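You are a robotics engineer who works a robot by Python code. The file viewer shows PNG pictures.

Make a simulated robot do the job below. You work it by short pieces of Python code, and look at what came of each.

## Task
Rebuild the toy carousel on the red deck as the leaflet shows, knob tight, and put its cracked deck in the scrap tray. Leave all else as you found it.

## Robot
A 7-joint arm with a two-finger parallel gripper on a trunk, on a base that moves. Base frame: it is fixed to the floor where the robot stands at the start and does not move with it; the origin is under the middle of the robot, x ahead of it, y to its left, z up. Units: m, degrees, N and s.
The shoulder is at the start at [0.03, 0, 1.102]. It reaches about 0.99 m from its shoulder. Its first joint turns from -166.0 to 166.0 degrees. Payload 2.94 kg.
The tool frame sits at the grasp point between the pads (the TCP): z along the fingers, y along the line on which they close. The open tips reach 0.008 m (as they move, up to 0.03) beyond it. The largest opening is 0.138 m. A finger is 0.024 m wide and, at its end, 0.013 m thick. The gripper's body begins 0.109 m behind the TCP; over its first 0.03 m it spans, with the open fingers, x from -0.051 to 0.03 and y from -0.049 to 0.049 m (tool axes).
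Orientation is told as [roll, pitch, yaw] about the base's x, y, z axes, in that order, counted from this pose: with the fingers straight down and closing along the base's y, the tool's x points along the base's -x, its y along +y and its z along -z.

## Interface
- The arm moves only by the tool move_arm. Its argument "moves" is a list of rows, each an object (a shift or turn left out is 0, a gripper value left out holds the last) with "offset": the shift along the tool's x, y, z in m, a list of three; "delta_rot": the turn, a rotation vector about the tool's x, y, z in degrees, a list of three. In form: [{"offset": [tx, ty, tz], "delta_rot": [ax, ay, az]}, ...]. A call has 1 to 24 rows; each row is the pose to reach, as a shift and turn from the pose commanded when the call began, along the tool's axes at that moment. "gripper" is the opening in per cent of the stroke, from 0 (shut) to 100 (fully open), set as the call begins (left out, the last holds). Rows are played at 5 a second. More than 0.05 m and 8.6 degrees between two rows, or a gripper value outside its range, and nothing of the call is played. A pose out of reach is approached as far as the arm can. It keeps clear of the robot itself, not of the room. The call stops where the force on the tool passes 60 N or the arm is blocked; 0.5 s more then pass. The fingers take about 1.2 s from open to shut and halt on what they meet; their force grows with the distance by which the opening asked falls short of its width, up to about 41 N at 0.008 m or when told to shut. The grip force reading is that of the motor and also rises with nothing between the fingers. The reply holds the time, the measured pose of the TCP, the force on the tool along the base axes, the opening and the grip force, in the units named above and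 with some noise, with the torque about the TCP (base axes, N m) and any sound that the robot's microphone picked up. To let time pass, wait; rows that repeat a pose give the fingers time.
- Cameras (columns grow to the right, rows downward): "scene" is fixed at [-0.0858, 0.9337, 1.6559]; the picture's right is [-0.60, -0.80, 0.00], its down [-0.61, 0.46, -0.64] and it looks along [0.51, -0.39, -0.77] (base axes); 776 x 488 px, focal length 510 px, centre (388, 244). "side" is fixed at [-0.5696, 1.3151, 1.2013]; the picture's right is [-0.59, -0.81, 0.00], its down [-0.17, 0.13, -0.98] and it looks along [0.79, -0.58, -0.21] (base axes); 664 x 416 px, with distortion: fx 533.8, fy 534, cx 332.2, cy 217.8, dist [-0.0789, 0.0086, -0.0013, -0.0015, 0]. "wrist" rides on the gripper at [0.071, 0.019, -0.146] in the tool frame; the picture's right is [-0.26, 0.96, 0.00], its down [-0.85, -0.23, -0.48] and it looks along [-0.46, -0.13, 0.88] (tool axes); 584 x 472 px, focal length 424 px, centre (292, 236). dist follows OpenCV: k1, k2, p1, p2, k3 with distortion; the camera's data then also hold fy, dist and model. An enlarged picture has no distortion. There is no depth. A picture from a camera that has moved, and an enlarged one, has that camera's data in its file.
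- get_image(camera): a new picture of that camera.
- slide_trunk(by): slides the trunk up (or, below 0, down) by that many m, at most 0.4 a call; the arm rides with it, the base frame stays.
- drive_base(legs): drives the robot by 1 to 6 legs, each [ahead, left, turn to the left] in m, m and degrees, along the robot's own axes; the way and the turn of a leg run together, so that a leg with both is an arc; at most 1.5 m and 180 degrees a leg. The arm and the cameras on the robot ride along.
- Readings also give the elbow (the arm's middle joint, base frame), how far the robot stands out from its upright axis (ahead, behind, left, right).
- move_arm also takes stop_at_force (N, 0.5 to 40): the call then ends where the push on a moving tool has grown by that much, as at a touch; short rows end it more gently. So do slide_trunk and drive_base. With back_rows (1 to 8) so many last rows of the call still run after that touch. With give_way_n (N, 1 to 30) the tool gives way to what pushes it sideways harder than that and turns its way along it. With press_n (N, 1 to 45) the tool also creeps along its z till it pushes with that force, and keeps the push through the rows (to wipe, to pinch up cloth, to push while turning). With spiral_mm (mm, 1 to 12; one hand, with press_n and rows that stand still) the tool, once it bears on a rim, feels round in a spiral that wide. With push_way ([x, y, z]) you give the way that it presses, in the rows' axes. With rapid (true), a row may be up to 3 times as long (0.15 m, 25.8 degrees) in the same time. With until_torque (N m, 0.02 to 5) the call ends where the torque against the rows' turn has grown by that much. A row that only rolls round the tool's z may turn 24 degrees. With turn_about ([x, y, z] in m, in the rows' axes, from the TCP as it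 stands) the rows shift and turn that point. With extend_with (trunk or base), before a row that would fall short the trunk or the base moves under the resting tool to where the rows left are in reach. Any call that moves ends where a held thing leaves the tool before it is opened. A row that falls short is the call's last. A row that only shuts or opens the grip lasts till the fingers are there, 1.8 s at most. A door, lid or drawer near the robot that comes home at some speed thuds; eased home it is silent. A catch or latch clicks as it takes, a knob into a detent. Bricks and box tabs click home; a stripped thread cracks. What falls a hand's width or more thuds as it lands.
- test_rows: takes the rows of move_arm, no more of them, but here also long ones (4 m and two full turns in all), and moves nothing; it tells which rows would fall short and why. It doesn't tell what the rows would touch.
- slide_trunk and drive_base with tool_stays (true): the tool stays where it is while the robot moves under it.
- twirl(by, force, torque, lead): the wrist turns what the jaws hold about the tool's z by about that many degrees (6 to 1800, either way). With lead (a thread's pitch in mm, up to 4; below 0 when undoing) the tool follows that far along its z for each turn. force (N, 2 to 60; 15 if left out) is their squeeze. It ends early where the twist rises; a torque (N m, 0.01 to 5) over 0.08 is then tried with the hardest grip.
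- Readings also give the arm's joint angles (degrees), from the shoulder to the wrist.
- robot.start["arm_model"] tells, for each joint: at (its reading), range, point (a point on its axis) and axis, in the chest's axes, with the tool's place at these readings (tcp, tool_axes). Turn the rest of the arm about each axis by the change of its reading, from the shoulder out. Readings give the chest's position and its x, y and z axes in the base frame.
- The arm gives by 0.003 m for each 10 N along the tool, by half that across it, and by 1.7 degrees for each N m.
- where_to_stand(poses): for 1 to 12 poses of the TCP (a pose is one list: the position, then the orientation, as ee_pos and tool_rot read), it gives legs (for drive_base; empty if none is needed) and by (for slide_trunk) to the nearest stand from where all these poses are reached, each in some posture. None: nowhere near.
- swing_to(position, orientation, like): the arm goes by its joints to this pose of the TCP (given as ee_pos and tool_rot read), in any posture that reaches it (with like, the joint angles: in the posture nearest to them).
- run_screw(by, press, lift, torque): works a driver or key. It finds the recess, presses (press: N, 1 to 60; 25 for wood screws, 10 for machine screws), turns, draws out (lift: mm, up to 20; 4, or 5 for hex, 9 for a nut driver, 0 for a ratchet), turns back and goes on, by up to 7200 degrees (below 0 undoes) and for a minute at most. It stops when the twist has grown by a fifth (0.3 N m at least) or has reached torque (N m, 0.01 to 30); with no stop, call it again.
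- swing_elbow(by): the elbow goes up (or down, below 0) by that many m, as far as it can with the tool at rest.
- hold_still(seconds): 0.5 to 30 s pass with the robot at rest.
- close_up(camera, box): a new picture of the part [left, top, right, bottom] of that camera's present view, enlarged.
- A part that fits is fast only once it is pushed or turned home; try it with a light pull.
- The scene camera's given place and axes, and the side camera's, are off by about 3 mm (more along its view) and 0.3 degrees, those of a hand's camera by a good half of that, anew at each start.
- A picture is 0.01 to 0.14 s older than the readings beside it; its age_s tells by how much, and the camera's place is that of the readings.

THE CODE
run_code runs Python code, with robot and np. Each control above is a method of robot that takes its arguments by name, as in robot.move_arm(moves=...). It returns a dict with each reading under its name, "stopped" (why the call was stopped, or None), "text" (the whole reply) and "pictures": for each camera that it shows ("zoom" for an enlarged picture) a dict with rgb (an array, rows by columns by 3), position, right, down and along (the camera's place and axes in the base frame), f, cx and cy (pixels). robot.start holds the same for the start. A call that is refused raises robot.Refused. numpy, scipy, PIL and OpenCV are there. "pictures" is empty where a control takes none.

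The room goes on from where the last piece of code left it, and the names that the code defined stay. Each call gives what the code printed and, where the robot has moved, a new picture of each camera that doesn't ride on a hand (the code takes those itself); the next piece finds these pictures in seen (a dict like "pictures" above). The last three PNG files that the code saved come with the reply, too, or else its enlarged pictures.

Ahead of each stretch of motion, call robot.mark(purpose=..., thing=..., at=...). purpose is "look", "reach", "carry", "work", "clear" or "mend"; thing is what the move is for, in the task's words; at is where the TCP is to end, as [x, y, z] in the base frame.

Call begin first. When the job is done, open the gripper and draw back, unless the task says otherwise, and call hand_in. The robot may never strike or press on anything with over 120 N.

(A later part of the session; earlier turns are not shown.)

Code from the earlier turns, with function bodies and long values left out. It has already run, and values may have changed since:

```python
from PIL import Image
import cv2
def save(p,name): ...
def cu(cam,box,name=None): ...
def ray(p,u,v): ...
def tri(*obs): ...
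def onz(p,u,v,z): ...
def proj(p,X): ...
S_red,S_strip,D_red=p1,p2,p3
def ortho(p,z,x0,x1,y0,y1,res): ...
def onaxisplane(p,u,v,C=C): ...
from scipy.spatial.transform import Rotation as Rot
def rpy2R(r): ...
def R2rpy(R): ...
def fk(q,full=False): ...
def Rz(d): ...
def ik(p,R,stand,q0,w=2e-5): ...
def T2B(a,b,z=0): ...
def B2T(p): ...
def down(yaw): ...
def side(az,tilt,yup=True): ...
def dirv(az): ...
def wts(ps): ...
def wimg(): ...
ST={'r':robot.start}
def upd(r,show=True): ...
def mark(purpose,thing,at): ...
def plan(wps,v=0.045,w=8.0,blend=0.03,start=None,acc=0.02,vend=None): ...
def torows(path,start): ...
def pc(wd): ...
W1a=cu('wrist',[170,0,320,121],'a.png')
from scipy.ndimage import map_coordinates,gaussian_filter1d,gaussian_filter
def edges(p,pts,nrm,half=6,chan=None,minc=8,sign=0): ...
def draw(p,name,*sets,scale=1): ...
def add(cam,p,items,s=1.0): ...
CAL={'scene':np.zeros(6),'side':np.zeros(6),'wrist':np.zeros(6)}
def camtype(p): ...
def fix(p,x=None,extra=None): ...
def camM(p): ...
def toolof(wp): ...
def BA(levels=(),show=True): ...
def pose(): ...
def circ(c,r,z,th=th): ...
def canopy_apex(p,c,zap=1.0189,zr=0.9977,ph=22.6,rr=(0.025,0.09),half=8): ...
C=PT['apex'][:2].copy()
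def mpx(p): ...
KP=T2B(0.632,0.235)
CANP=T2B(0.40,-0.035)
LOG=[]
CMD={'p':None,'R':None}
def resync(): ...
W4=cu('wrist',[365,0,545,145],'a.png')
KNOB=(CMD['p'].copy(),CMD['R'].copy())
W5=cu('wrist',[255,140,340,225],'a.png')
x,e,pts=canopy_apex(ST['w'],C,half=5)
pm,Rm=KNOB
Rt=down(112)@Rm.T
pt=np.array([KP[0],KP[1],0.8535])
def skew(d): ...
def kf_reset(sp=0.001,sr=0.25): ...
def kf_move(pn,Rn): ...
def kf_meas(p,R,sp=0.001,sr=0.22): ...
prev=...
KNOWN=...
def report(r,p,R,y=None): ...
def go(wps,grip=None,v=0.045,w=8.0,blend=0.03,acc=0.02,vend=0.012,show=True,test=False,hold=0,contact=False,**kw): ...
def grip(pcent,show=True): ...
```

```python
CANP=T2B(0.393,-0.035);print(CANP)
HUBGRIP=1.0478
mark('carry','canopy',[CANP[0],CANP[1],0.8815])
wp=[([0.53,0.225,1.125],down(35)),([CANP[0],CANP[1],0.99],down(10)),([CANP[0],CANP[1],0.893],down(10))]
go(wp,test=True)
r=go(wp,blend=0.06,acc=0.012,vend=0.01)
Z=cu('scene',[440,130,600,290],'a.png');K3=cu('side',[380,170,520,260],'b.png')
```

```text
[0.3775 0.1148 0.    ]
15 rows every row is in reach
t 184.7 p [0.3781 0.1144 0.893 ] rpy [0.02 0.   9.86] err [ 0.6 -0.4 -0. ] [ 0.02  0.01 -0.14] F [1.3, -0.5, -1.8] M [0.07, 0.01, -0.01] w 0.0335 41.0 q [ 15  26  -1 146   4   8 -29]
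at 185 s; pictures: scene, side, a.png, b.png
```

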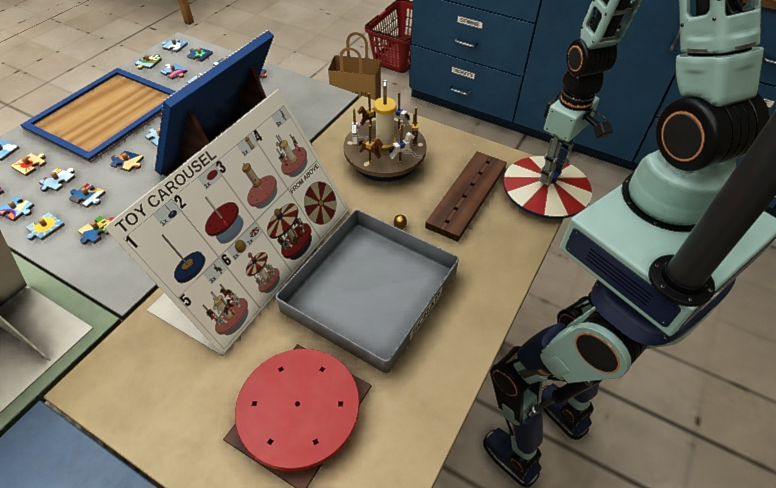

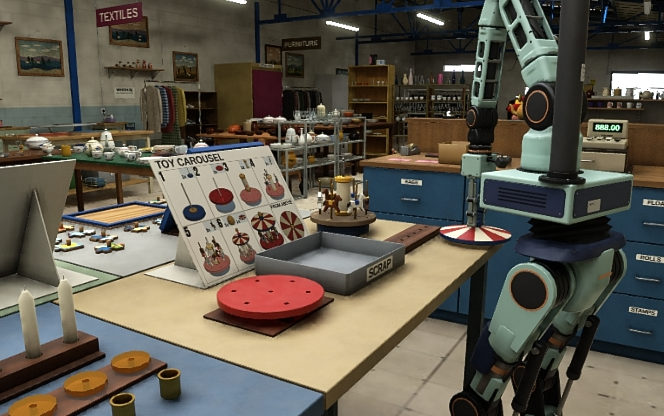

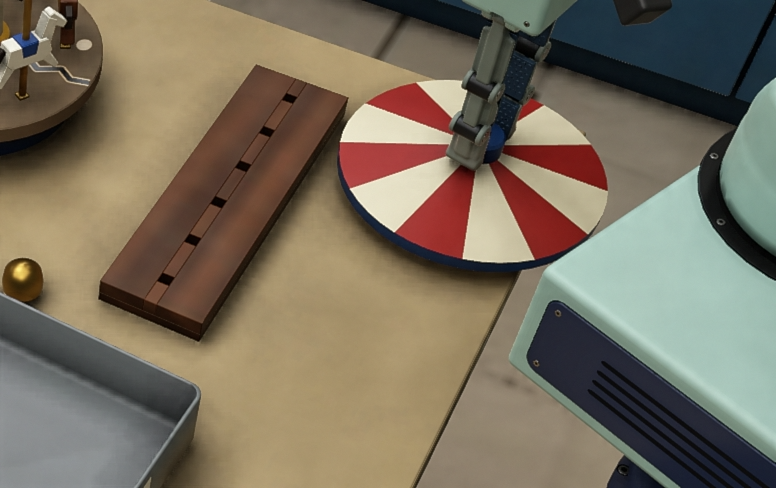

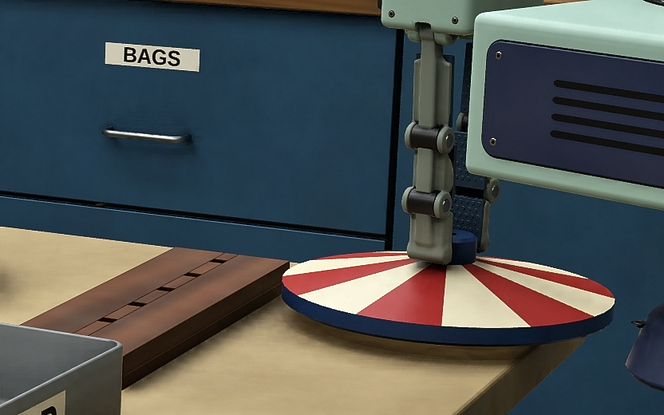

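```python
r=go([([CANP[0],CANP[1],0.874],None)],v=0.002,acc=0.002,vend=0.002,stop_at_force=3)
CANOPY=pose()
mark('clear','canopy',[CANP[0],CANP[1],0.93])
r=grip(pc(0.046))
SH=cu('scene',[338,92,432,185],'a.png');DH=cu('side',[303,165,383,240],'b.png');DS=cu('side',[323,150,363,190],'c.png')
```

```text
t 186.9 p [0.3777 0.1162 0.883 ] rpy [0.11 0.02 9.86] err [0.1 1.5 0. ] [ 0.1   0.04 -0.14] F [0.9, -0.1, -2.5] M [0.03, 0.0, 0.01] w 0.0335 40.9 q [ 15  28  -1 145   4   6 -29] STOP stopped in row 8: the force on the tool changed by as much as was asked; the commanded pose now lies on the row's line, as far along as the tool got
t 187.4 p [0.3778 0.1162 0.8831] rpy [0.1  0.01 9.86] F [0.06, 0.04, -0.45] M [0.03, -0.02, -0.02] w 0.0456 0.2 q [ 15  28  -1 145   4   6 -29]
at 187 s; pictures: scene, side, a.png, b.png, c.png
```

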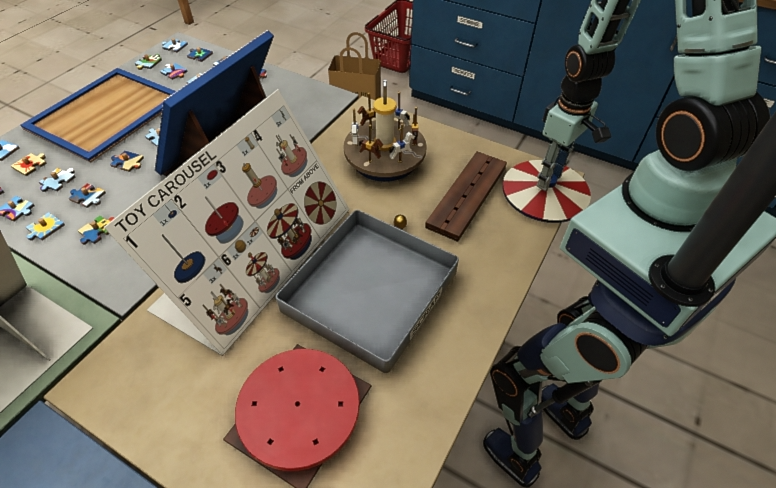

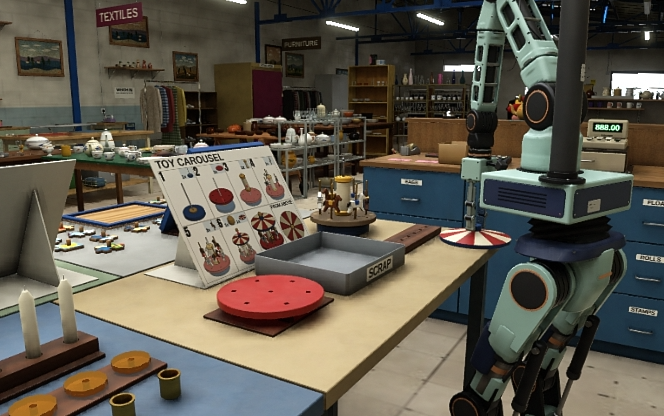

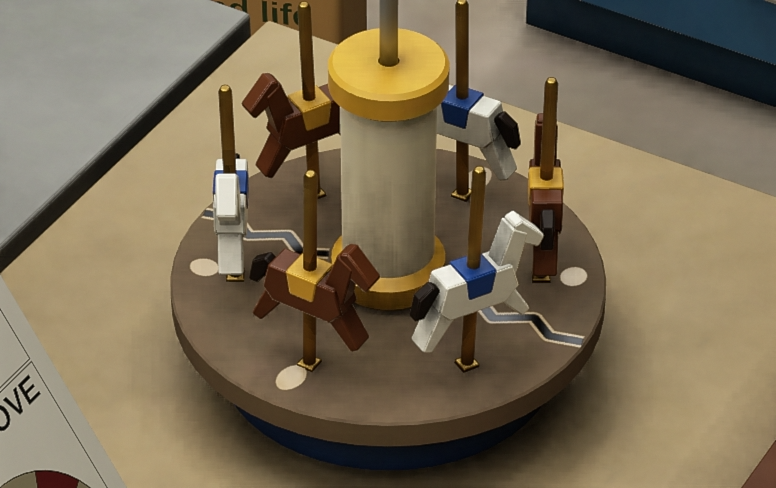

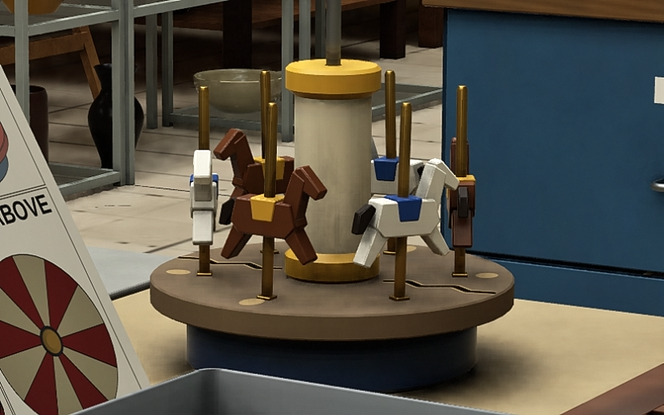

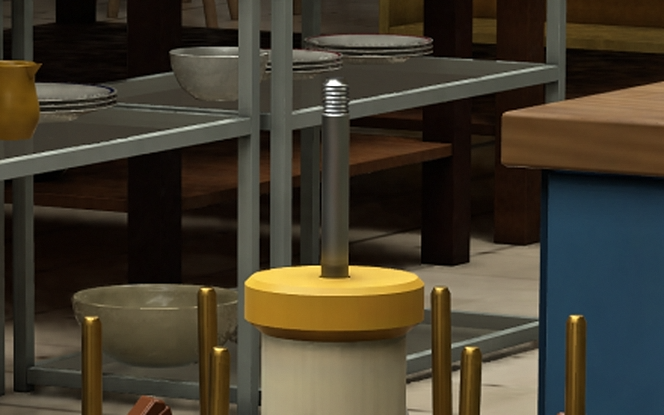

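```python
tops=[((225,88),(203,87)),((310,172),(272,103)),((480,169),(406,103)),((551,80),(462,86)),((462,1),(390,71)),((304,4),(265,71))]
for s_,d_ in tops:
    X,e=tri((fix(SH),*s_),(fix(DH),*d_));d=X[:2]-C;print(X,e,np.hypot(*d).round(4),np.degrees(np.arctan2(d[1],d[0])).round(1))
for s_,d_ in [((309,362),(267,296)),((467,363),(399,297))]:
    X,e=tri((fix(SH),*s_),(fix(DH),*d_));d=X[:2]-C;print('foot',X,e,np.hypot(*d).round(4),np.degrees(np.arctan2(d[1],d[0])).round(1))
for nm,u,v in [('spindle top',335,81),('col top l',245,283),('col top r',425,284),('collar bottom',245,320)]: print(nm,onaxisplane(fix(DS),u,v,C))
print('spindle top wrist',onz(fix(W5),292.5,325.5,1.0395))
print('h5 corners',[onz(fix(W4),*uv,0.8386).round(4) for uv in [(380,52),(467,28),(470,117),(386,141)]],onz(fix(S_strip),309,361,0.8386))
print('h0..2 corners',[onz(fix(W1a),*uv,0.8386).round(4) for uv in [(178,266),(204,243),(228,272),(202,296)]])
print('corner',onz(fix(W4),112,391,0.8386),onz(fix(S_strip),213,365,0.8386))
Za=cu('scene',[362,145,412,180],'a.png')
```

```text
[0.7306 0.4094 0.9735] [0.2, 0.2] 0.0706 55.7
[0.6613 0.4141 0.9735] [0.0, 0.0] 0.0696 115.1
[0.6214 0.3563 0.9733] [0.3, 0.3] 0.0697 175.8
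[0.6519 0.2932 0.9734] [0.0, 0.0] 0.0698 -124.0
[0.7214 0.2878 0.9733] [0.0, 0.0] 0.0703 -64.3
[0.761  0.3459 0.9736] [0.1, 0.1] 0.0703 -4.2
foot [0.6633 0.416  0.8704] [0.0, 0.0] 0.0705 113.0
foot [0.6213 0.3599 0.87  ] [0.2, 0.2] 0.0701 172.8
spindle top (-0.0003, 1.0416)
col top l (-0.026, 0.9833)
col top r (0.0259, 0.9832)
collar bottom (-0.026, 0.9725)
spindle top wrist [0.692  0.3519 1.0395]
h5 corners [array([0.4372, 0.3736, 0.8386]), array([0.4284, 0.3701, 0.8386]), array([0.4247, 0.3787, 0.8386]), array([0.4334, 0.3824, 0.8386])] [0.4319 0.376  0.8386]
h0..2 corners [array([0.5168, 0.1628, 0.8386]), array([0.5132, 0.1714, 0.8386]), array([0.5217, 0.1752, 0.8386]), array([0.5256, 0.1664, 0.8386])]
corner [0.4579 0.4146 0.8386] [0.4581 0.4155 0.8386]
at 187 s; pictures: a.png
```

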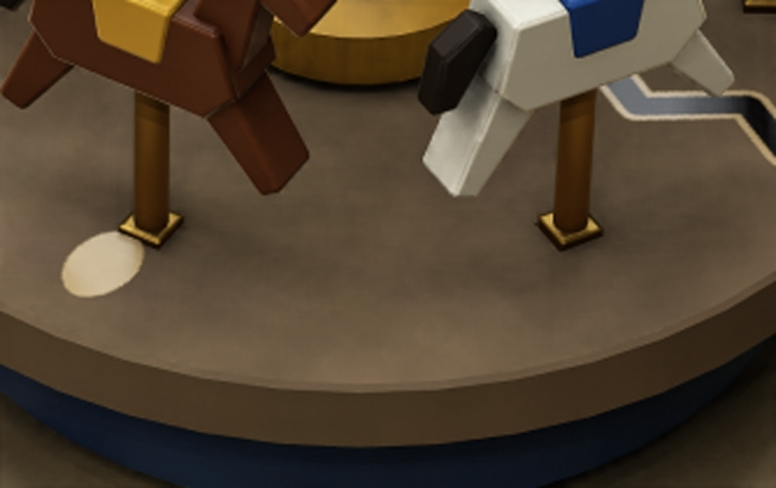

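```python
add('wrist',W4,{'h5':(425.5,84.5),'s2':(112,391)},2.0);add('scene',S_strip,{'s2':(213,365)},1.5)
add('wrist',W5,{'sp':(292.5,325.5)},1.0);add('side',DS,{'sp':(335,82)},1.0)
PT,SD=BA(levels=[('h',0.0003),('r',0.0003),('c',0.0006)],show=False)
print([PT['h%d'%i] for i in range(6)],PT['sp'],PT['apex'],CAL)
HH=np.array([PT['h%d'%i] for i in range(6)]);ii=np.arange(6);cf=np.polyfit(ii,HH[:,:2],1);RH=np.outer(ii,cf[0])+cf[1];print(RH,np.hypot(*cf[0]),np.degrees(np.arctan2(cf[0][1],cf[0][0])))
RACKYAW=np.degrees(np.arctan2(cf[0][1],cf[0][0]))-180;RZ=HH[:,2].mean()
def sock(t,c=None,r=0.07): c=C if c is None else c; return np.array([c[0]+r*np.cos(np.radians(t)),c[1]+r*np.sin(np.radians(t))])
s=sock(173.2)
mark('reach','white horse',[s[0],s[1],0.975])
r=go([([CANP[0],CANP[1],0.915],None)],v=0.03,vend=0.03) if False else None
wp=[([CANP[0]+0.005,CANP[1]+0.005,0.95],down(10)),([s[0]-0.06,s[1]-0.06,1.03],down(-5)),([s[0],s[1],1.035],down(-6.8)),([s[0],s[1],1.01],down(-6.8))]
r=go(wp,hold=1)
Z=cu('wrist',[190,40,400,260],'a.png');save(ST['w'],'b.png')
```

```text
[array([0.5194, 0.1687, 0.8388]), array([0.5019, 0.2102, 0.8388]), array([0.4845, 0.2517, 0.8387]), array([0.467 , 0.2932, 0.8388]), array([0.4492, 0.3348, 0.8387]), array([0.4312, 0.3761, 0.8388])] [0.6913 0.3513 1.0413] [0.6909 0.3511 1.0189] {'scene': array([ 0.0009, -0.    , -0.0028,  0.001 ,  0.0027, -0.006 ]), 'side': array([-0.0005, -0.    , -0.0001,  0.0027,  0.0001, -0.0012]), 'wrist': array([ 0.0004, -0.0017,  0.0004, -0.0037,  0.0024, -0.0012])}
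[[0.5196 0.1687]
 [0.502  0.2102]
 [0.4843 0.2517]
 [0.4667 0.2932]
 [0.4491 0.3347]
 [0.4315 0.3762]] 0.0450868496942346 113.00804266896937
t 190.5 p [0.6221 0.3602 1.0092] rpy [-0.05 -0.11 -6.75] err [ 0.7  0.8 -0.8] [-0.06 -0.11  0.05] F [0.1, 0.0, -0.2] M [0.01, -0.01, -0.01] w 0.0456 0.0 q [-20  36  -2  92   2  52  24]
at 191 s; pictures: scene, side, a.png, b.png
```

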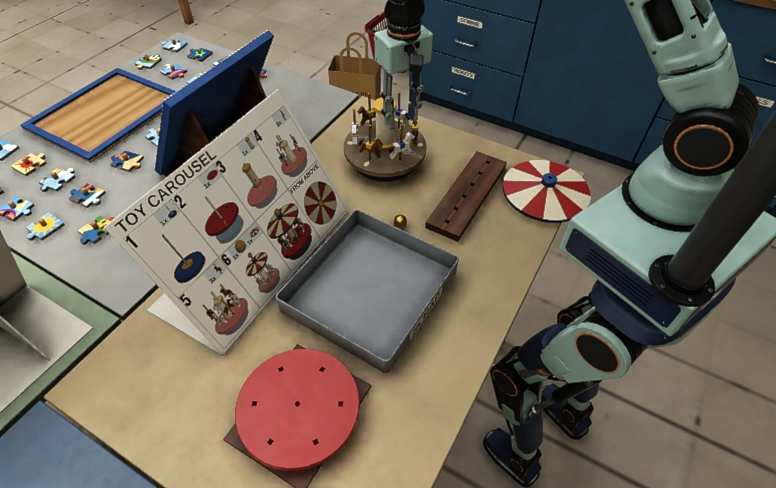

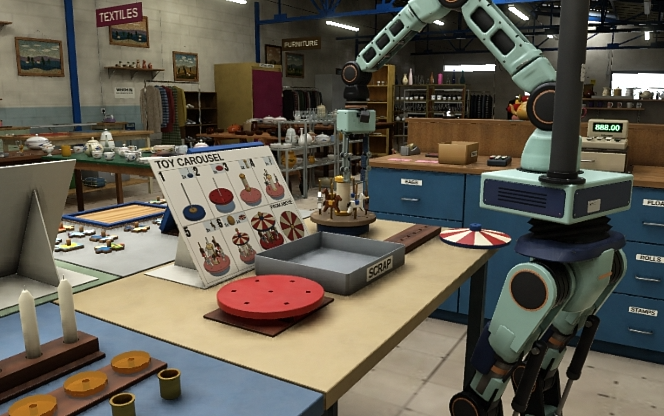

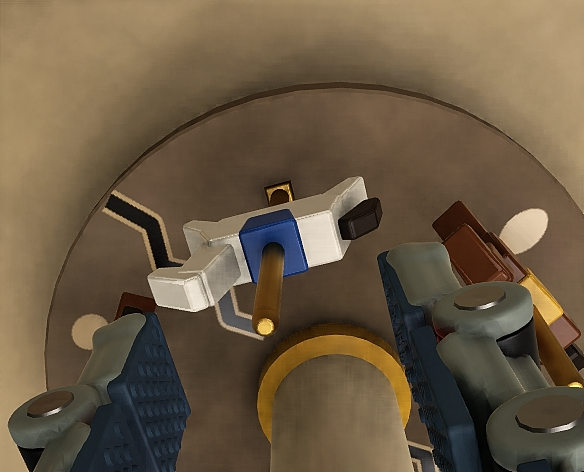

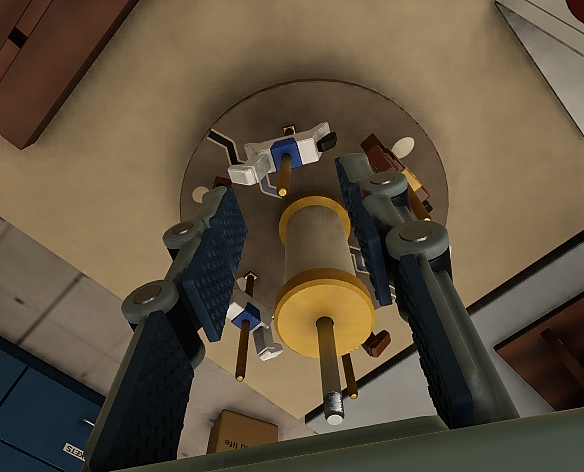

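```python
F=fix(Z);print('top',onz(F,265,326,0.9735),'socket front',onz(F,263,185,0.868),onz(F,292,179,0.868),'s',s)
Zp=cu('wrist',[268,108,312,144],'a.png')
r=go([([s[0],s[1],0.975],None)],grip=pc(0.02),v=0.012,acc=0.008,vend=0.005,hold=1)
r=grip(0)
Zq=cu('wrist',[225,95,355,200],'b.png')
mark('carry','white horse',[RH[5,0],RH[5,1],0.946])
r=go([([s[0],s[1],1.005],None)],v=0.008,acc=0.004,vend=0.006)
Zr=cu('side',[335,185,385,225],'c.png')
```

```text
top [0.6212 0.3568 0.9735] socket front [0.6172 0.3556 0.868 ] [0.6188 0.3648 0.868 ] s [0.6214 0.3594]
t 191.8 p [0.6216 0.3588 0.9758] rpy [-0.08 -0.02 -6.72] err [ 0.2 -0.6  0.8] [-0.07 -0.    0.08] F [0.1, -0.2, 0.2] M [0.02, 0.01, 0.02] w 0.0196 0.0 q [-20  39  -2  93   2  48  24] 
t 192.6 p [0.6215 0.3588 0.9758] rpy [-0.08 -0.02 -6.72] F [-0.22, -0.14, 0.06] M [-0.03, 0.02, -0.02] w 0.0057 39.3 q [-20  39  -2  93   2  48  24] 
t 194.1 p [0.6229 0.3592 1.0043] rpy [-0.01 -0.13 -6.7 ] err [ 1.5 -0.2 -0.7] [-0.01 -0.12  0.09] F [-0.6, 0.2, -0.5] M [0.01, 0.01, -0.02] w 0.0057 39.8 q [-20  36  -2  92   2  51  24]
at 194 s; pictures: scene, side, a.png, b.png, c.png
```

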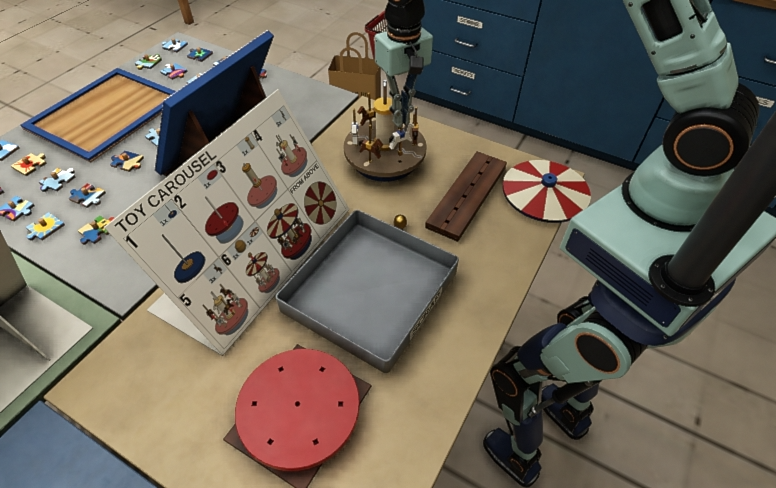

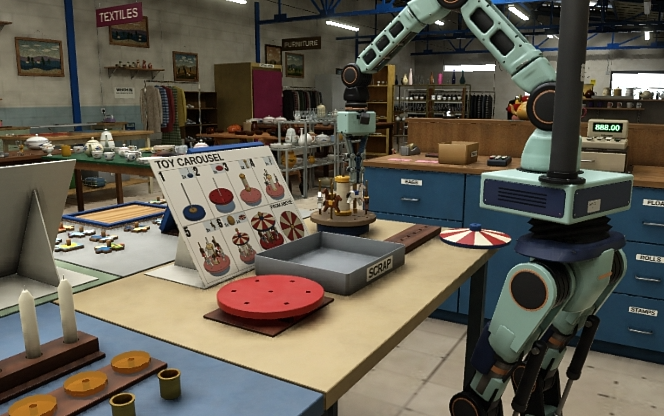

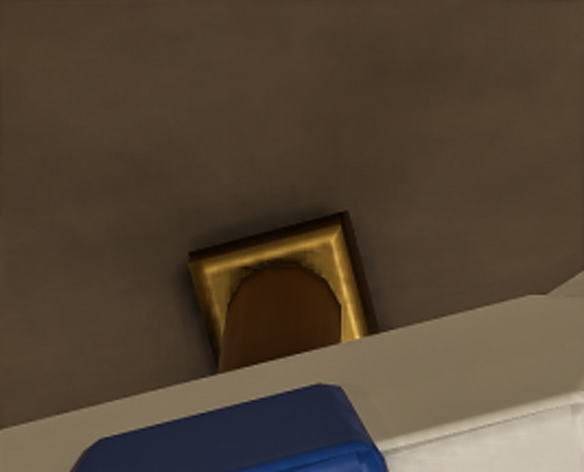

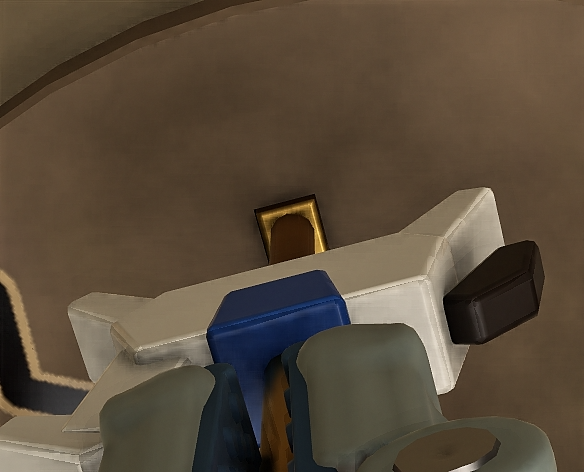

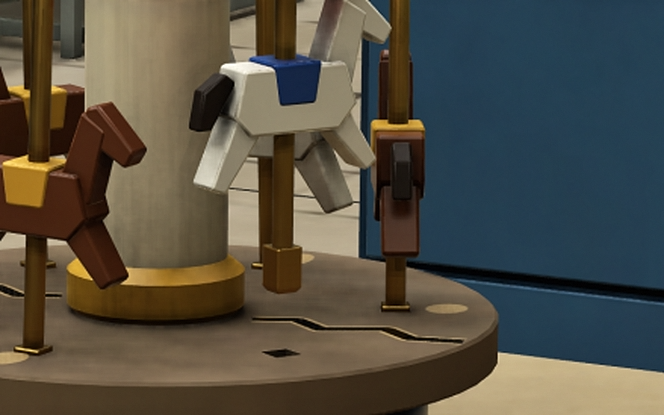

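```python
p,R=pose()
Zp=cu('wrist',[262,118,322,166],'a.png');Zs=cu('scene',[385,140,420,175],'b.png')
pc_=p[:2]
for nm,u,v in [('peg top',283,249),('peg bot',283,291),('l',262,270),('r',302,270),('belly',283,134),('saddle',285,59),('hoof',208,192),('tail',191,125),('front hoof',375,160),('nose',391,35),('deck',281,353)]:
    print(nm,onaxisplane(fix(Zr),u,v,pc_))
print(p)
print([onz(fix(Zq),*uv,0.868).round(4) for uv in [(253,209),(316,194)]])
```

```text
peg top (0.0005, 0.8985)
peg bot (0.0006, 0.8865)
l (-0.0053, 0.8924)
r (0.0059, 0.8925)
belly (0.0002, 0.9313)
saddle (0.0005, 0.9525)
hoof (-0.0207, 0.9146)
tail (-0.0256, 0.9336)
front hoof (0.0259, 0.9241)
nose (0.0299, 0.9595)
deck (0.0002, 0.8686)
[0.6229 0.3592 1.0043]
[array([0.6173, 0.3545, 0.868 ]), array([0.6185, 0.3631, 0.868 ])]
at 194 s; pictures: a.png, b.png
```

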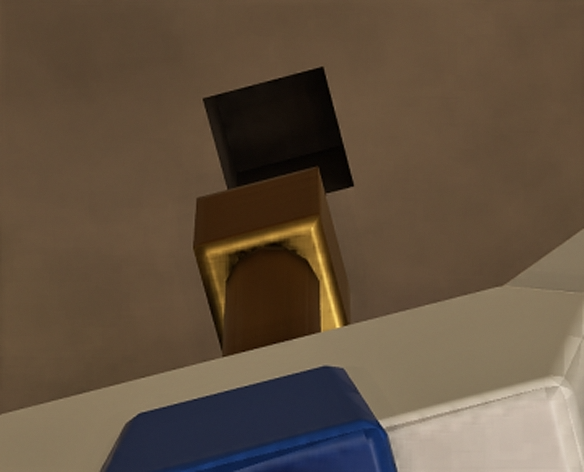

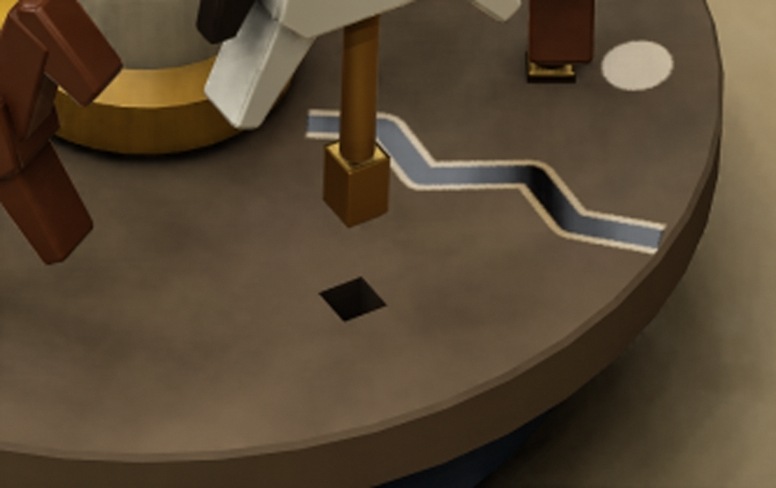

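```python
from scipy.optimize import minimize
def gradimg(p,sig=1.5):
    im=np.log(np.asarray(p['rgb']).astype(float)+25)
    gx=np.stack([gaussian_filter(im[...,c],sig,order=(0,1)) for c in range(3)],-1);gy=np.stack([gaussian_filter(im[...,c],sig,order=(1,0)) for c in range(3)],-1)
    return gx,gy
def segscore(F,G,segs,n=14,cap=0.12):
    A=proj(F,np.array([s_[0] for s_ in segs]));B=proj(F,np.array([s_[1] for s_ in segs]));Wt=np.array([s_[2] for s_ in segs])
    u=np.linspace(0.08,0.92,n)[None,:,None];P=A[:,None]*(1-u)+B[:,None]*u-0.5
    d=B-A;d/=np.linalg.norm(d,axis=1)[:,None]+1e-9
    x=P[...,0].astype(np.float32);y=P[...,1].astype(np.float32)
    gx=cv2.remap(G[0],x,y,cv2.INTER_LINEAR,borderValue=0);gy=cv2.remap(G[1],x,y,cv2.INTER_LINEAR,borderValue=0)
    m=np.linalg.norm(gx*(-d[:,1])[:,None,None]+gy*d[:,0][:,None,None],axis=-1)
    return float((np.tanh(m/cap).mean(1)*Wt).sum()/Wt.sum())
def fitmodel(p,model,x0,rng,steps,sig=(4,1.5)):
    F=fix(p);x0=np.array(x0,float);G=[g.astype(np.float32) for g in gradimg(p,sig[0])]
    grid=np.stack(np.meshgrid(*[np.arange(-a,a+1e-9,b) if a>0 else [0] for a,b in zip(rng,steps)],indexing='ij'),-1).reshape(-1,len(x0))
    sc=np.array([segscore(F,G,model(x0+g),n=8,cap=0.12*1.5/sig[0]) for g in grid]);G=[g.astype(np.float32) for g in gradimg(p,sig[1])];best=None;stp=np.array(steps,float)
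    for i in np.argsort(-sc)[:4]:
        xs=x0+grid[i]
        o=minimize(lambda z:-segscore(F,G,model(xs+z*stp)),np.zeros(len(x0)),method='Nelder-Mead',options=dict(initial_simplex=np.vstack([np.zeros(len(x0)),np.eye(len(x0))*0.6]),xatol=0.02,fatol=1e-4))
        if best is None or o.fun<best[0]:best=(o.fun,xs+o.x*stp)
    return best[1],-best[0]
def r2(a): a=np.radians(a);return np.array([[np.cos(a),-np.sin(a)],[np.sin(a),np.cos(a)]])
def pegmodel(tp,tR,zb,h=0.004,bottom=True):
    def m(x):
        P=lambda a,b,z:tp+tR@np.r_[x[:2]+r2(x[2])@[a,b],z];zt=zb-0.012
        S=[(P(h,-h,zt),P(h,h,zt),1.),(P(h,-h,zt),P(-h*.3,-h,zt),1.),(P(h,h,zt),P(-h*.3,h,zt),.5)]
        if bottom:S+=[(P(h,-h,zb),P(h,h,zb),1.5),(P(h,-h,zb),P(h,-h,zt),.7),(P(h,h,zb),P(-h*.3,h,zb),.7)]
        return S
    return m
def holemodel(z,h,front=None):
    def m(x):
        P=lambda a,b:np.r_[x[:2]+r2(x[2])@[a,b],z]
        if front is None: return [(P(h,-h),P(h,h),1.),(P(-h,-h),P(-h,h),1.),(P(-h,-h),P(h,-h),1.),(P(-h,h),P(h,h),1.)]
        return [(P(-h,-h),P(-h,h),1.),(P(-h,-h),P(-h+front,-h),.5),(P(-h,h),P(-h+front,h),.5)]
    return m
def drawsegs(p,name,*sets):
    im=np.asarray(p['rgb']).astype(np.uint8).copy();F=fix(p)
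    for S,c in zip(sets,[(0,255,0),(0,255,255),(255,0,255)]):
        for a,b,_ in S:
            a=(proj(F,a)-.5)*16;b=(proj(F,b)-.5)*16;cv2.line(im,tuple(int(t) for t in a),tuple(int(t) for t in b),c,1,cv2.LINE_AA,4)
    if name: Image.fromarray(im).save(name)
    return im
F=fix(Zp);tp,tR=toolof(Zp)
def ontool(F,tp,tR,u,v,z):
    o,d=ray(F,u,v);o=tR.T@(o-tp);d=tR.T@d;return o+d*(z-o[2])/d[2]
print('peg bottom',ontool(F,tp,tR,197,198,0.1178),ontool(F,tp,tR,319,167,0.1178),'top',ontool(F,tp,tR,193,247,0.1058),ontool(F,tp,tR,322,215,0.1058))
hc=np.array([onz(F,*uv,0.8686) for uv in [(203,98),(324,67),(353,186)]]);print(hc,np.linalg.norm(np.diff(hc,axis=0),axis=1))
pm=pegmodel(tp,tR,0.1178);xp,sc=fitmodel(Zp,pm,[0,0,0],[0.003,0.003,6],[0.0004,0.0004,3]);print(xp,sc)
hm=holemodel(0.8686,0.0044,front=0.006);xh,sc=fitmodel(Zp,hm,[*s,-6.8],[0.003,0.003,6],[0.0004,0.0004,3]);print(xh,sc)
_=drawsegs(Zp,'a.png',pm(xp),hm(xh))
```

```text
peg bottom [ 0.0029 -0.0045  0.1178] [0.0028 0.0036 0.1178] top [ 0.0032 -0.0045  0.1058] [0.0031 0.0037 0.1058]
[[0.6181 0.3558 0.8686]
 [0.6192 0.3642 0.8686]
 [0.6275 0.363  0.8686]] [0.0085 0.0084]
[-0.0011 -0.0005  0.1326] 0.9018040105357182
[ 0.623   0.3594 -7.0237] 0.8475857225912766
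at 194 s; pictures: a.png
```

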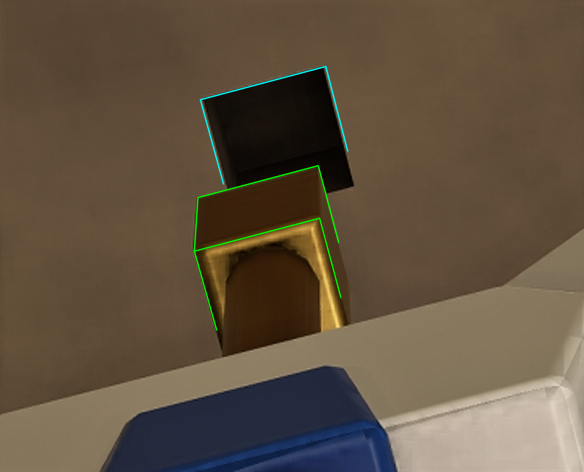

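```python
PEG={'x':xp,'zb':0.1178}
def tcp_for(hole,yaw,zpeg):
    R=down(yaw+PEG['x'][2]);return np.r_[hole,zpeg]-R@np.r_[PEG['x'][:2],PEG['zb']],R
def look_peg(hole,hyaw,hz,hh,name='a.png',refit=True):
    Z=cu('wrist',[262,118,322,166]);tp,tR=toolof(Z)
    pm=pegmodel(tp,tR,PEG['zb']);xp,s1=fitmodel(Z,pm,PEG['x'],[0.0012,0.0012,3],[0.0004,0.0004,3])
    pw=tp+tR@np.r_[xp[:2],PEG['zb']];gap=pw[2]-hz
    hm=holemodel(hz,hh,front=float(np.clip(gap*0.27,0.001,0.007)));xh,s2=fitmodel(Z,hm,[*hole,hyaw],[0.002,0.002,0],[0.0004,0.0004,2])
    drawsegs(Z,name,pm(xp),hm(xh));PEG['x']=xp
    print('peg',xp,round(s1,2),'hole',xh,round(s2,2),'vs prior',((xh[:2]-hole)*1000).round(1),'peg-hole mm',((pw[:2]-xh[:2])*1000).round(2),'gap',round(gap,4),'yaw diff',round(R2rpy(tR)[2]-xp[2]-xh[2],1))
    return xh,pw
k=3
tp,tR=tcp_for(RH[k],RACKYAW,RZ+0.007)
mark('carry','white horse',[tp[0],tp[1],0.944])
p=CMD['p']
r=go([(p+[-0.05,0.004,0.005],down(-10)),([tp[0],tp[1],1.0],tR),(tp,tR)],vend=0.006,hold=2)
xh,pw=look_peg(RH[k],RACKYAW,RZ,0.0047);save(ST['w'],'b.png')
```

```text
t 197.4 p [0.4657 0.2955 0.9639] rpy [ -0.21  -0.11 -66.75] err [-1.   1.1  0.3] [-0.18  0.15  0.11] F [0.09, 0.03, -0.45] M [0.02, 0.02, -0.01] w 0.0057 39.5 q [-30  22 -15 129  10  31  74] 
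peg [-0.0011 -0.0006  0.5802] 0.87 hole [  0.4669   0.2929 -67.644 ] 0.74 vs prior [ 0.2 -0.3] peg-hole mm [-1.57  0.98] gap 0.0073 yaw diff 0.3
at 197 s; pictures: scene, side, a.png, b.png
```

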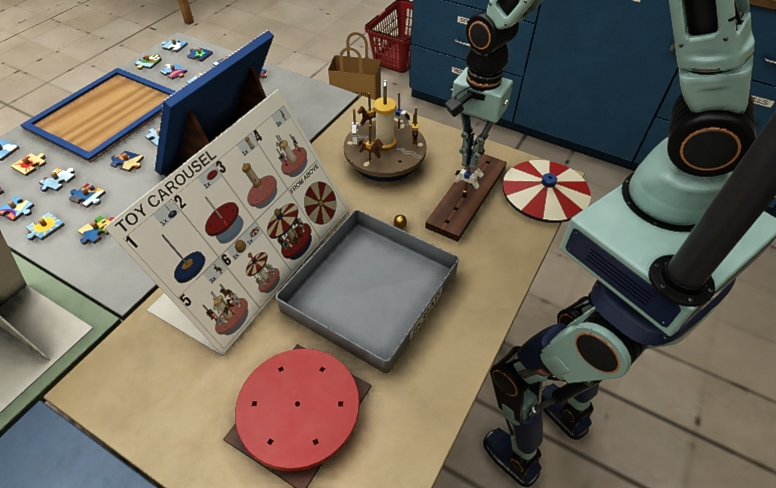

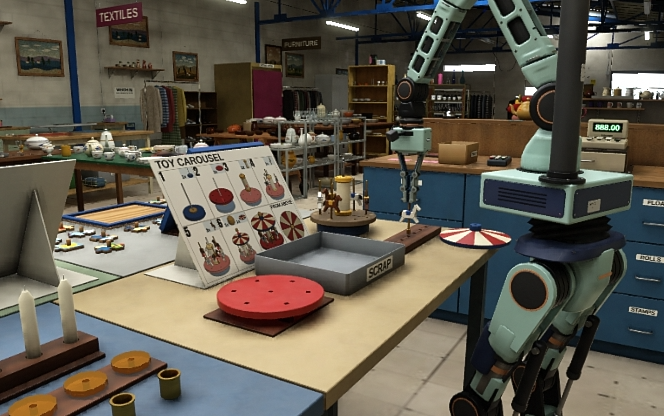

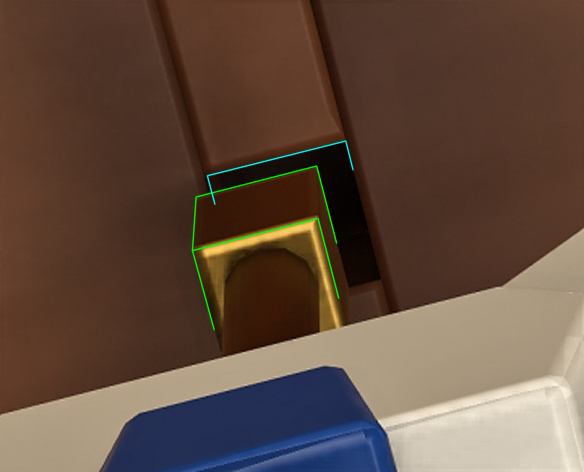

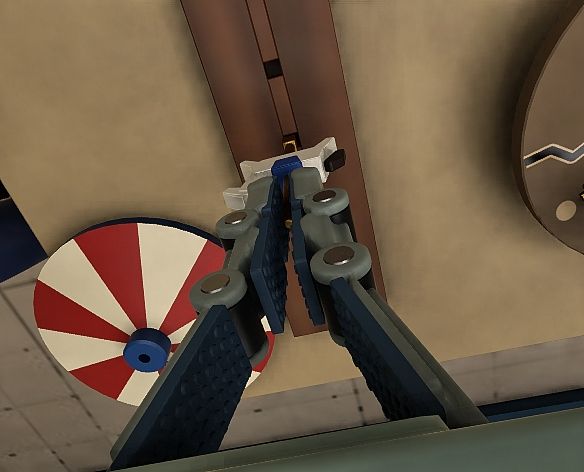

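```python
def pegpos():
    p,R=toolof(ST['w']);return p+R@np.r_[PEG['x'][:2],PEG['zb']]
def approach(hole,hz,gap,gain=0.8):
    pw=pegpos();d=np.r_[gain*(hole[:2]-pw[:2]),hz+gap-pw[2]]
    r=go([(CMD['p']+d*[1,1,0.5],None),(CMD['p']+d,None)],v=0.002,acc=0.002,vend=0.002,blend=0,hold=1)
    pw=pegpos();print('  peg-hole',((pw[:2]-hole[:2])*1000).round(2),'gap',round(pw[2]-hz,4));return pw
def insert(hole,hz,depth=0.016,gain=0.7,f=3):
    pw=pegpos();d=np.r_[gain*(hole[:2]-pw[:2]),0]
    r=go([(CMD['p']+d+[0,0,-0.0007],None),(CMD['p']+d+[0,0,hz-depth-pw[2]],None)],v=0.0018,acc=0.0012,vend=0.003,blend=0,stop_at_force=f,contact=True)
    pw=pegpos();print('  peg-hole',((pw[:2]-hole[:2])*1000).round(2),'depth',round(hz-pw[2],4));return hz-pw[2]
pw=approach(xh,RZ,0.002)
d=insert(xh,RZ)
Z=cu('wrist',[262,118,322,166],'a.png');Zs=cu('side',[385,195,440,245],'b.png')
```

```text
t 198.5 p [0.4655 0.2942 0.9579] rpy [ -0.19  -0.15 -66.69] err [-2.3  0.4 -0.4] [-0.19  0.1   0.17] F [0.4, 0.2, -0.2] M [-0.04, 0.01, -0.02] w 0.0057 39.8 q [-29  23 -14 129  11  30  73] 
  peg-hole [-1.77 -0.33] gap 0.0014
t 201.1 p [0.4682 0.2944 0.9447] rpy [  0.02   0.17 -66.78] err [-0.3  0.3  0. ] [0.2  0.02 0.07] F [0.3, -0.5, 0.2] M [0.0, 0.04, 0.01] w 0.0057 39.8 q [-28  25 -13 128  12  28  72] STOP stopped in row 10: the force on the tool changed by as much as was asked; the commanded pose now lies on the row's line, as far along as the tool got
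  peg-hole [1.14 0.59] depth 0.0119
at 201 s; pictures: scene, side, a.png, b.png
```

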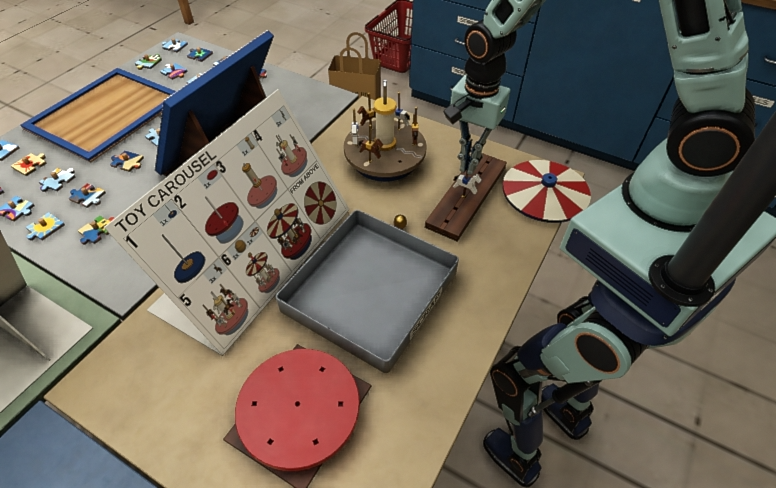

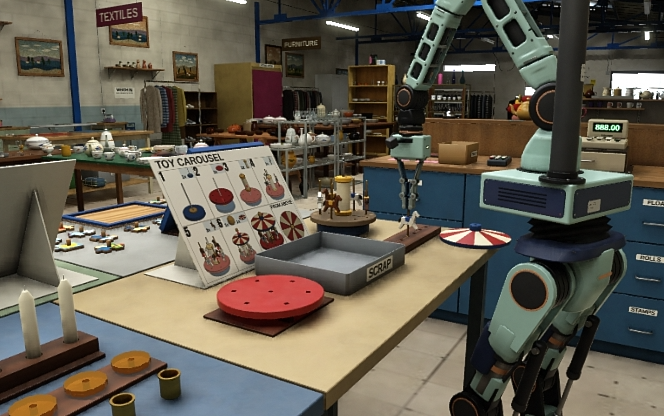

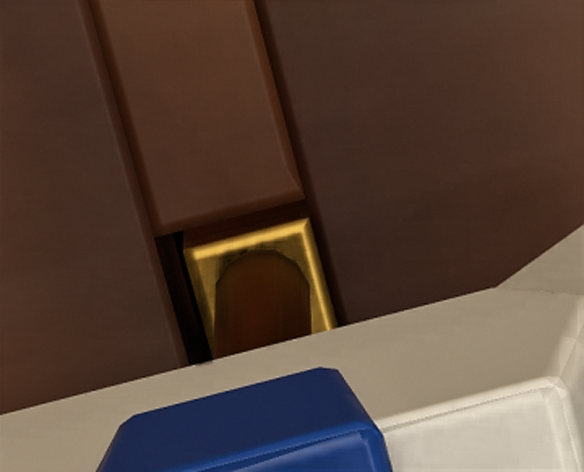

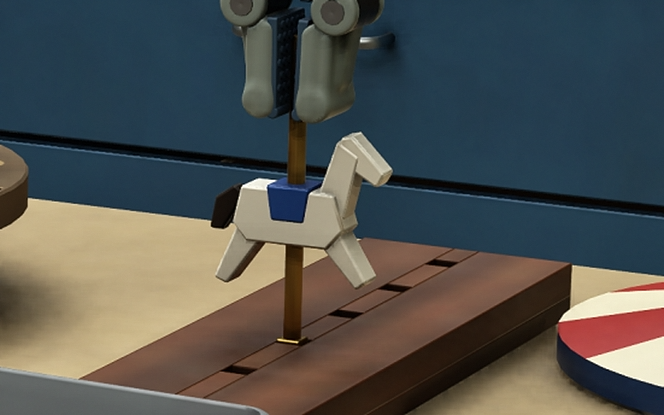

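```python
def deck_angle(th0,ks,c=None,hh=0.00425,z=0.8686,name=None,rng=4):
    Z=cu('scene',[338,128,432,187]);c=C if c is None else c
    def m(x):
        S=[]
        for k in ks:
            t=x[2]+60*k;S+=holemodel(z,hh)(np.r_[sock(t,x[:2]),t])
        return S
    if len(ks)>=2: x,sc=fitmodel(Z,m,[*c,th0],[0.001,0.001,rng],[0.001,0.001,0.5],sig=(2,1.2))
    else:
        x,sc=fitmodel(Z,lambda y:m(np.r_[c,y[0]]),[th0],[rng],[0.5],sig=(2,1.2));x=np.r_[c,x[0]]
    if name: drawsegs(Z,name,m(x))
    print('deck',x,round(sc,2));return x
RACK={3:('white',-1)}
mark('clear','white horse',CMD['p']+[0,0,0.04])
r=grip(pc(0.034))
x=deck_angle(173,[0],name='a.png');Zs=cu('side',[385,195,440,245],'b.png')
```

```text
t 201.9 p [0.4683 0.2944 0.9447] rpy [  0.01   0.19 -66.77] F [0.11, -0.22, 0.07] M [0.03, 0.0, 0.0] w 0.0339 0.1 q [-28  25 -13 128  12  28  72] 
deck [  0.6909   0.3511 173.0469] 1.0
at 202 s; pictures: scene, side, a.png, b.png
```

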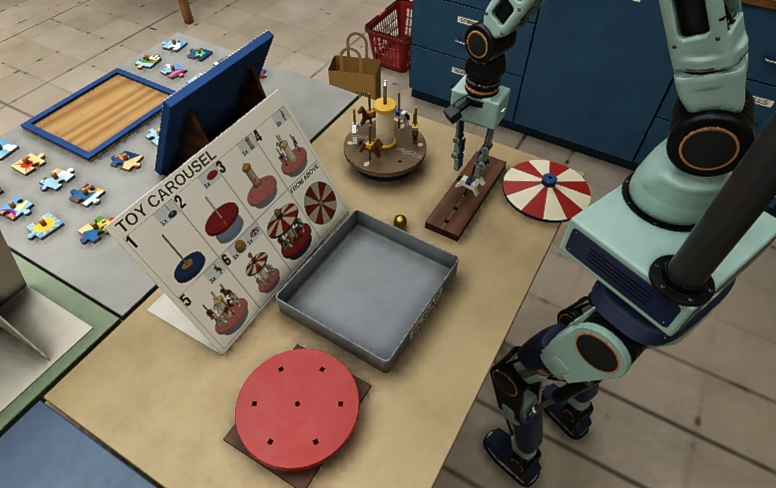

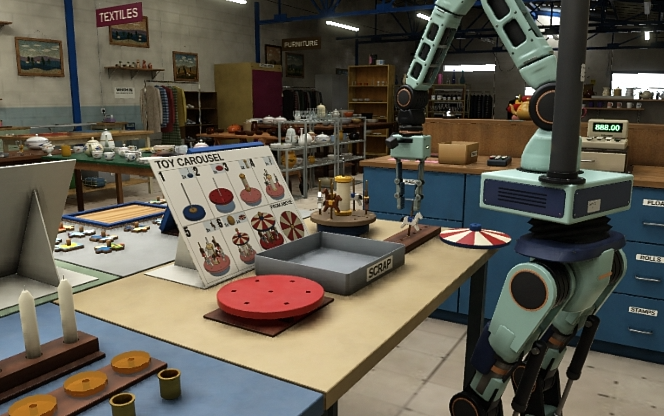

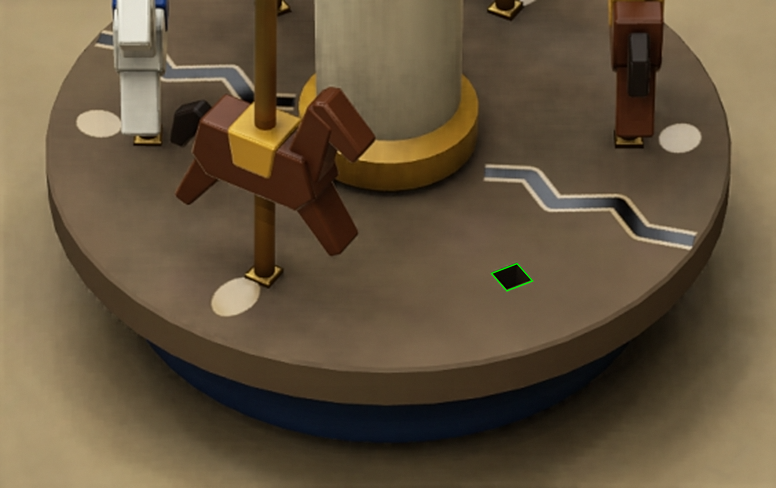

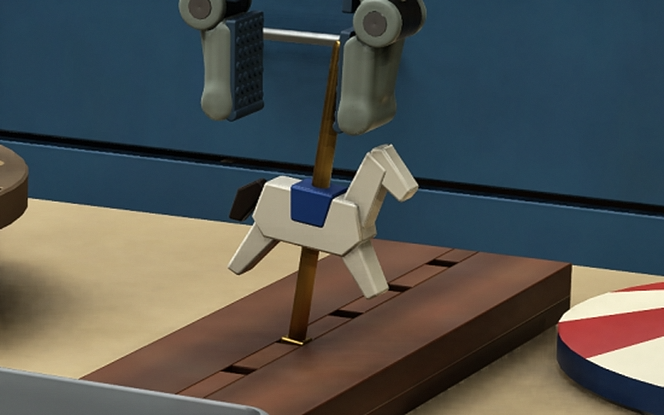

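```python
Zp=cu('wrist',[225,120,355,260],'c.png')
DA=173.05
def pick_deck(theta,psi,thing,via=(),zg=0.9755):
    s=sock(theta);mark('reach',thing,[*s,zg]);p=CMD['p']
    wp=[(p+[0,0,0.045],None)]+list(via)+[([*s,1.025],down(psi)),([*s,zg],down(psi))]
    r=go(wp,grip=pc(0.042),acc=0.012,vend=0.005,hold=1,blend=0.02)
    p,R=toolof(ST['w']);e=R.T@(np.r_[s,p[2]]-p)
    if abs(e[1])>0.0015 or abs(e[0])>0.003:
        go([(CMD['p']+0.8*R@e,None)],grip=pc(0.02),v=0.002,acc=0.002,vend=0.002)
    r=grip(0);p,R=toolof(ST['w']);PEG['zb']=p[2]-0.858
    Z=cu('wrist',[262,118,322,166]);pm=pegmodel(p,R,PEG['zb'],bottom=False);xp,sc=fitmodel(Z,pm,[*(R.T@(np.r_[s,p[2]]-p))[:2],0],[0.002,0.002,3],[0.0004,0.0004,3]);PEG['x']=xp
    print('in hand',xp,round(sc,2),PEG['zb']);return r
def to_rack(k,thing,wps):
    tp,tR=tcp_for(RH[k],RACKYAW,RZ+0.006);mark('carry',thing,[tp[0],tp[1],0.9447])
    r=go(list(wps)+[([tp[0],tp[1],1.0],tR),(tp,tR)],acc=0.007,vend=0.005,hold=2,blend=0.02)
    return look_peg(RH[k],RACKYAW,RZ,0.0047)
pick_deck(DA-60,DA-240,'brown horse',via=[([0.56,0.35,1.025],None)])
p=CMD['p']
xh,pw=to_rack(4,'brown horse',[(p+[0,0,0.04],None),(p+[-0.06,-0.005,0.05],None)])
Zs=cu('side',[385,185,445,245],'b.png')
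```

```text
t 205.1 p [0.6625 0.4139 0.9748] rpy [  0.01   0.22 -66.71] err [-0.9 -1.6 -0.7] [0.21 0.08 0.24] F [0.8, 0.1, 0.2] M [-0.03, 0.0, -0.02] w 0.042 0.1 q [-30  48 -13  78  12  56  82] 
t 206.1 p [0.6637 0.4154 0.9761] rpy [  0.03   0.19 -66.84] err [-0.4 -1.1  1.1] [0.17 0.04 0.1 ] F [-0.1, 0.3, 0.2] M [-0.01, 0.05, 0.0] w 0.0203 0.1 q [-30  48 -13  78  12  56  82] 
t 206.9 p [0.6641 0.4159 0.976 ] rpy [  0.02   0.2  -66.84] F [0.2, 0.22, -0.1] M [0.03, 0.0, 0.01] w 0.006 39.7 q [-30  48 -13  78  12  56  82] 
in hand [-0.0018 -0.0014  1.1022] 0.98 0.11804606066863754
t 210.4 p [0.4502 0.3374 0.9615] rpy [ -0.23   0.06 -65.82] err [ 0.5  0.5 -1.3] [-0.04  0.24  0.07] F [0.19, 0.09, -0.67] M [-0.02, -0.03, 0.01] w 0.006 39.9 q [-36  22 -14 129  10  30  80] 
peg [-0.002  -0.0009  0.2428] 0.86 hole [  0.4497   0.333  -66.1349] 0.74 vs prior [ 0.6 -1.7] peg-hole mm [-0.01  2.16] gap 0.0047 yaw diff 0.1
at 210 s; pictures: scene, side, c.png, a.png, b.png
```

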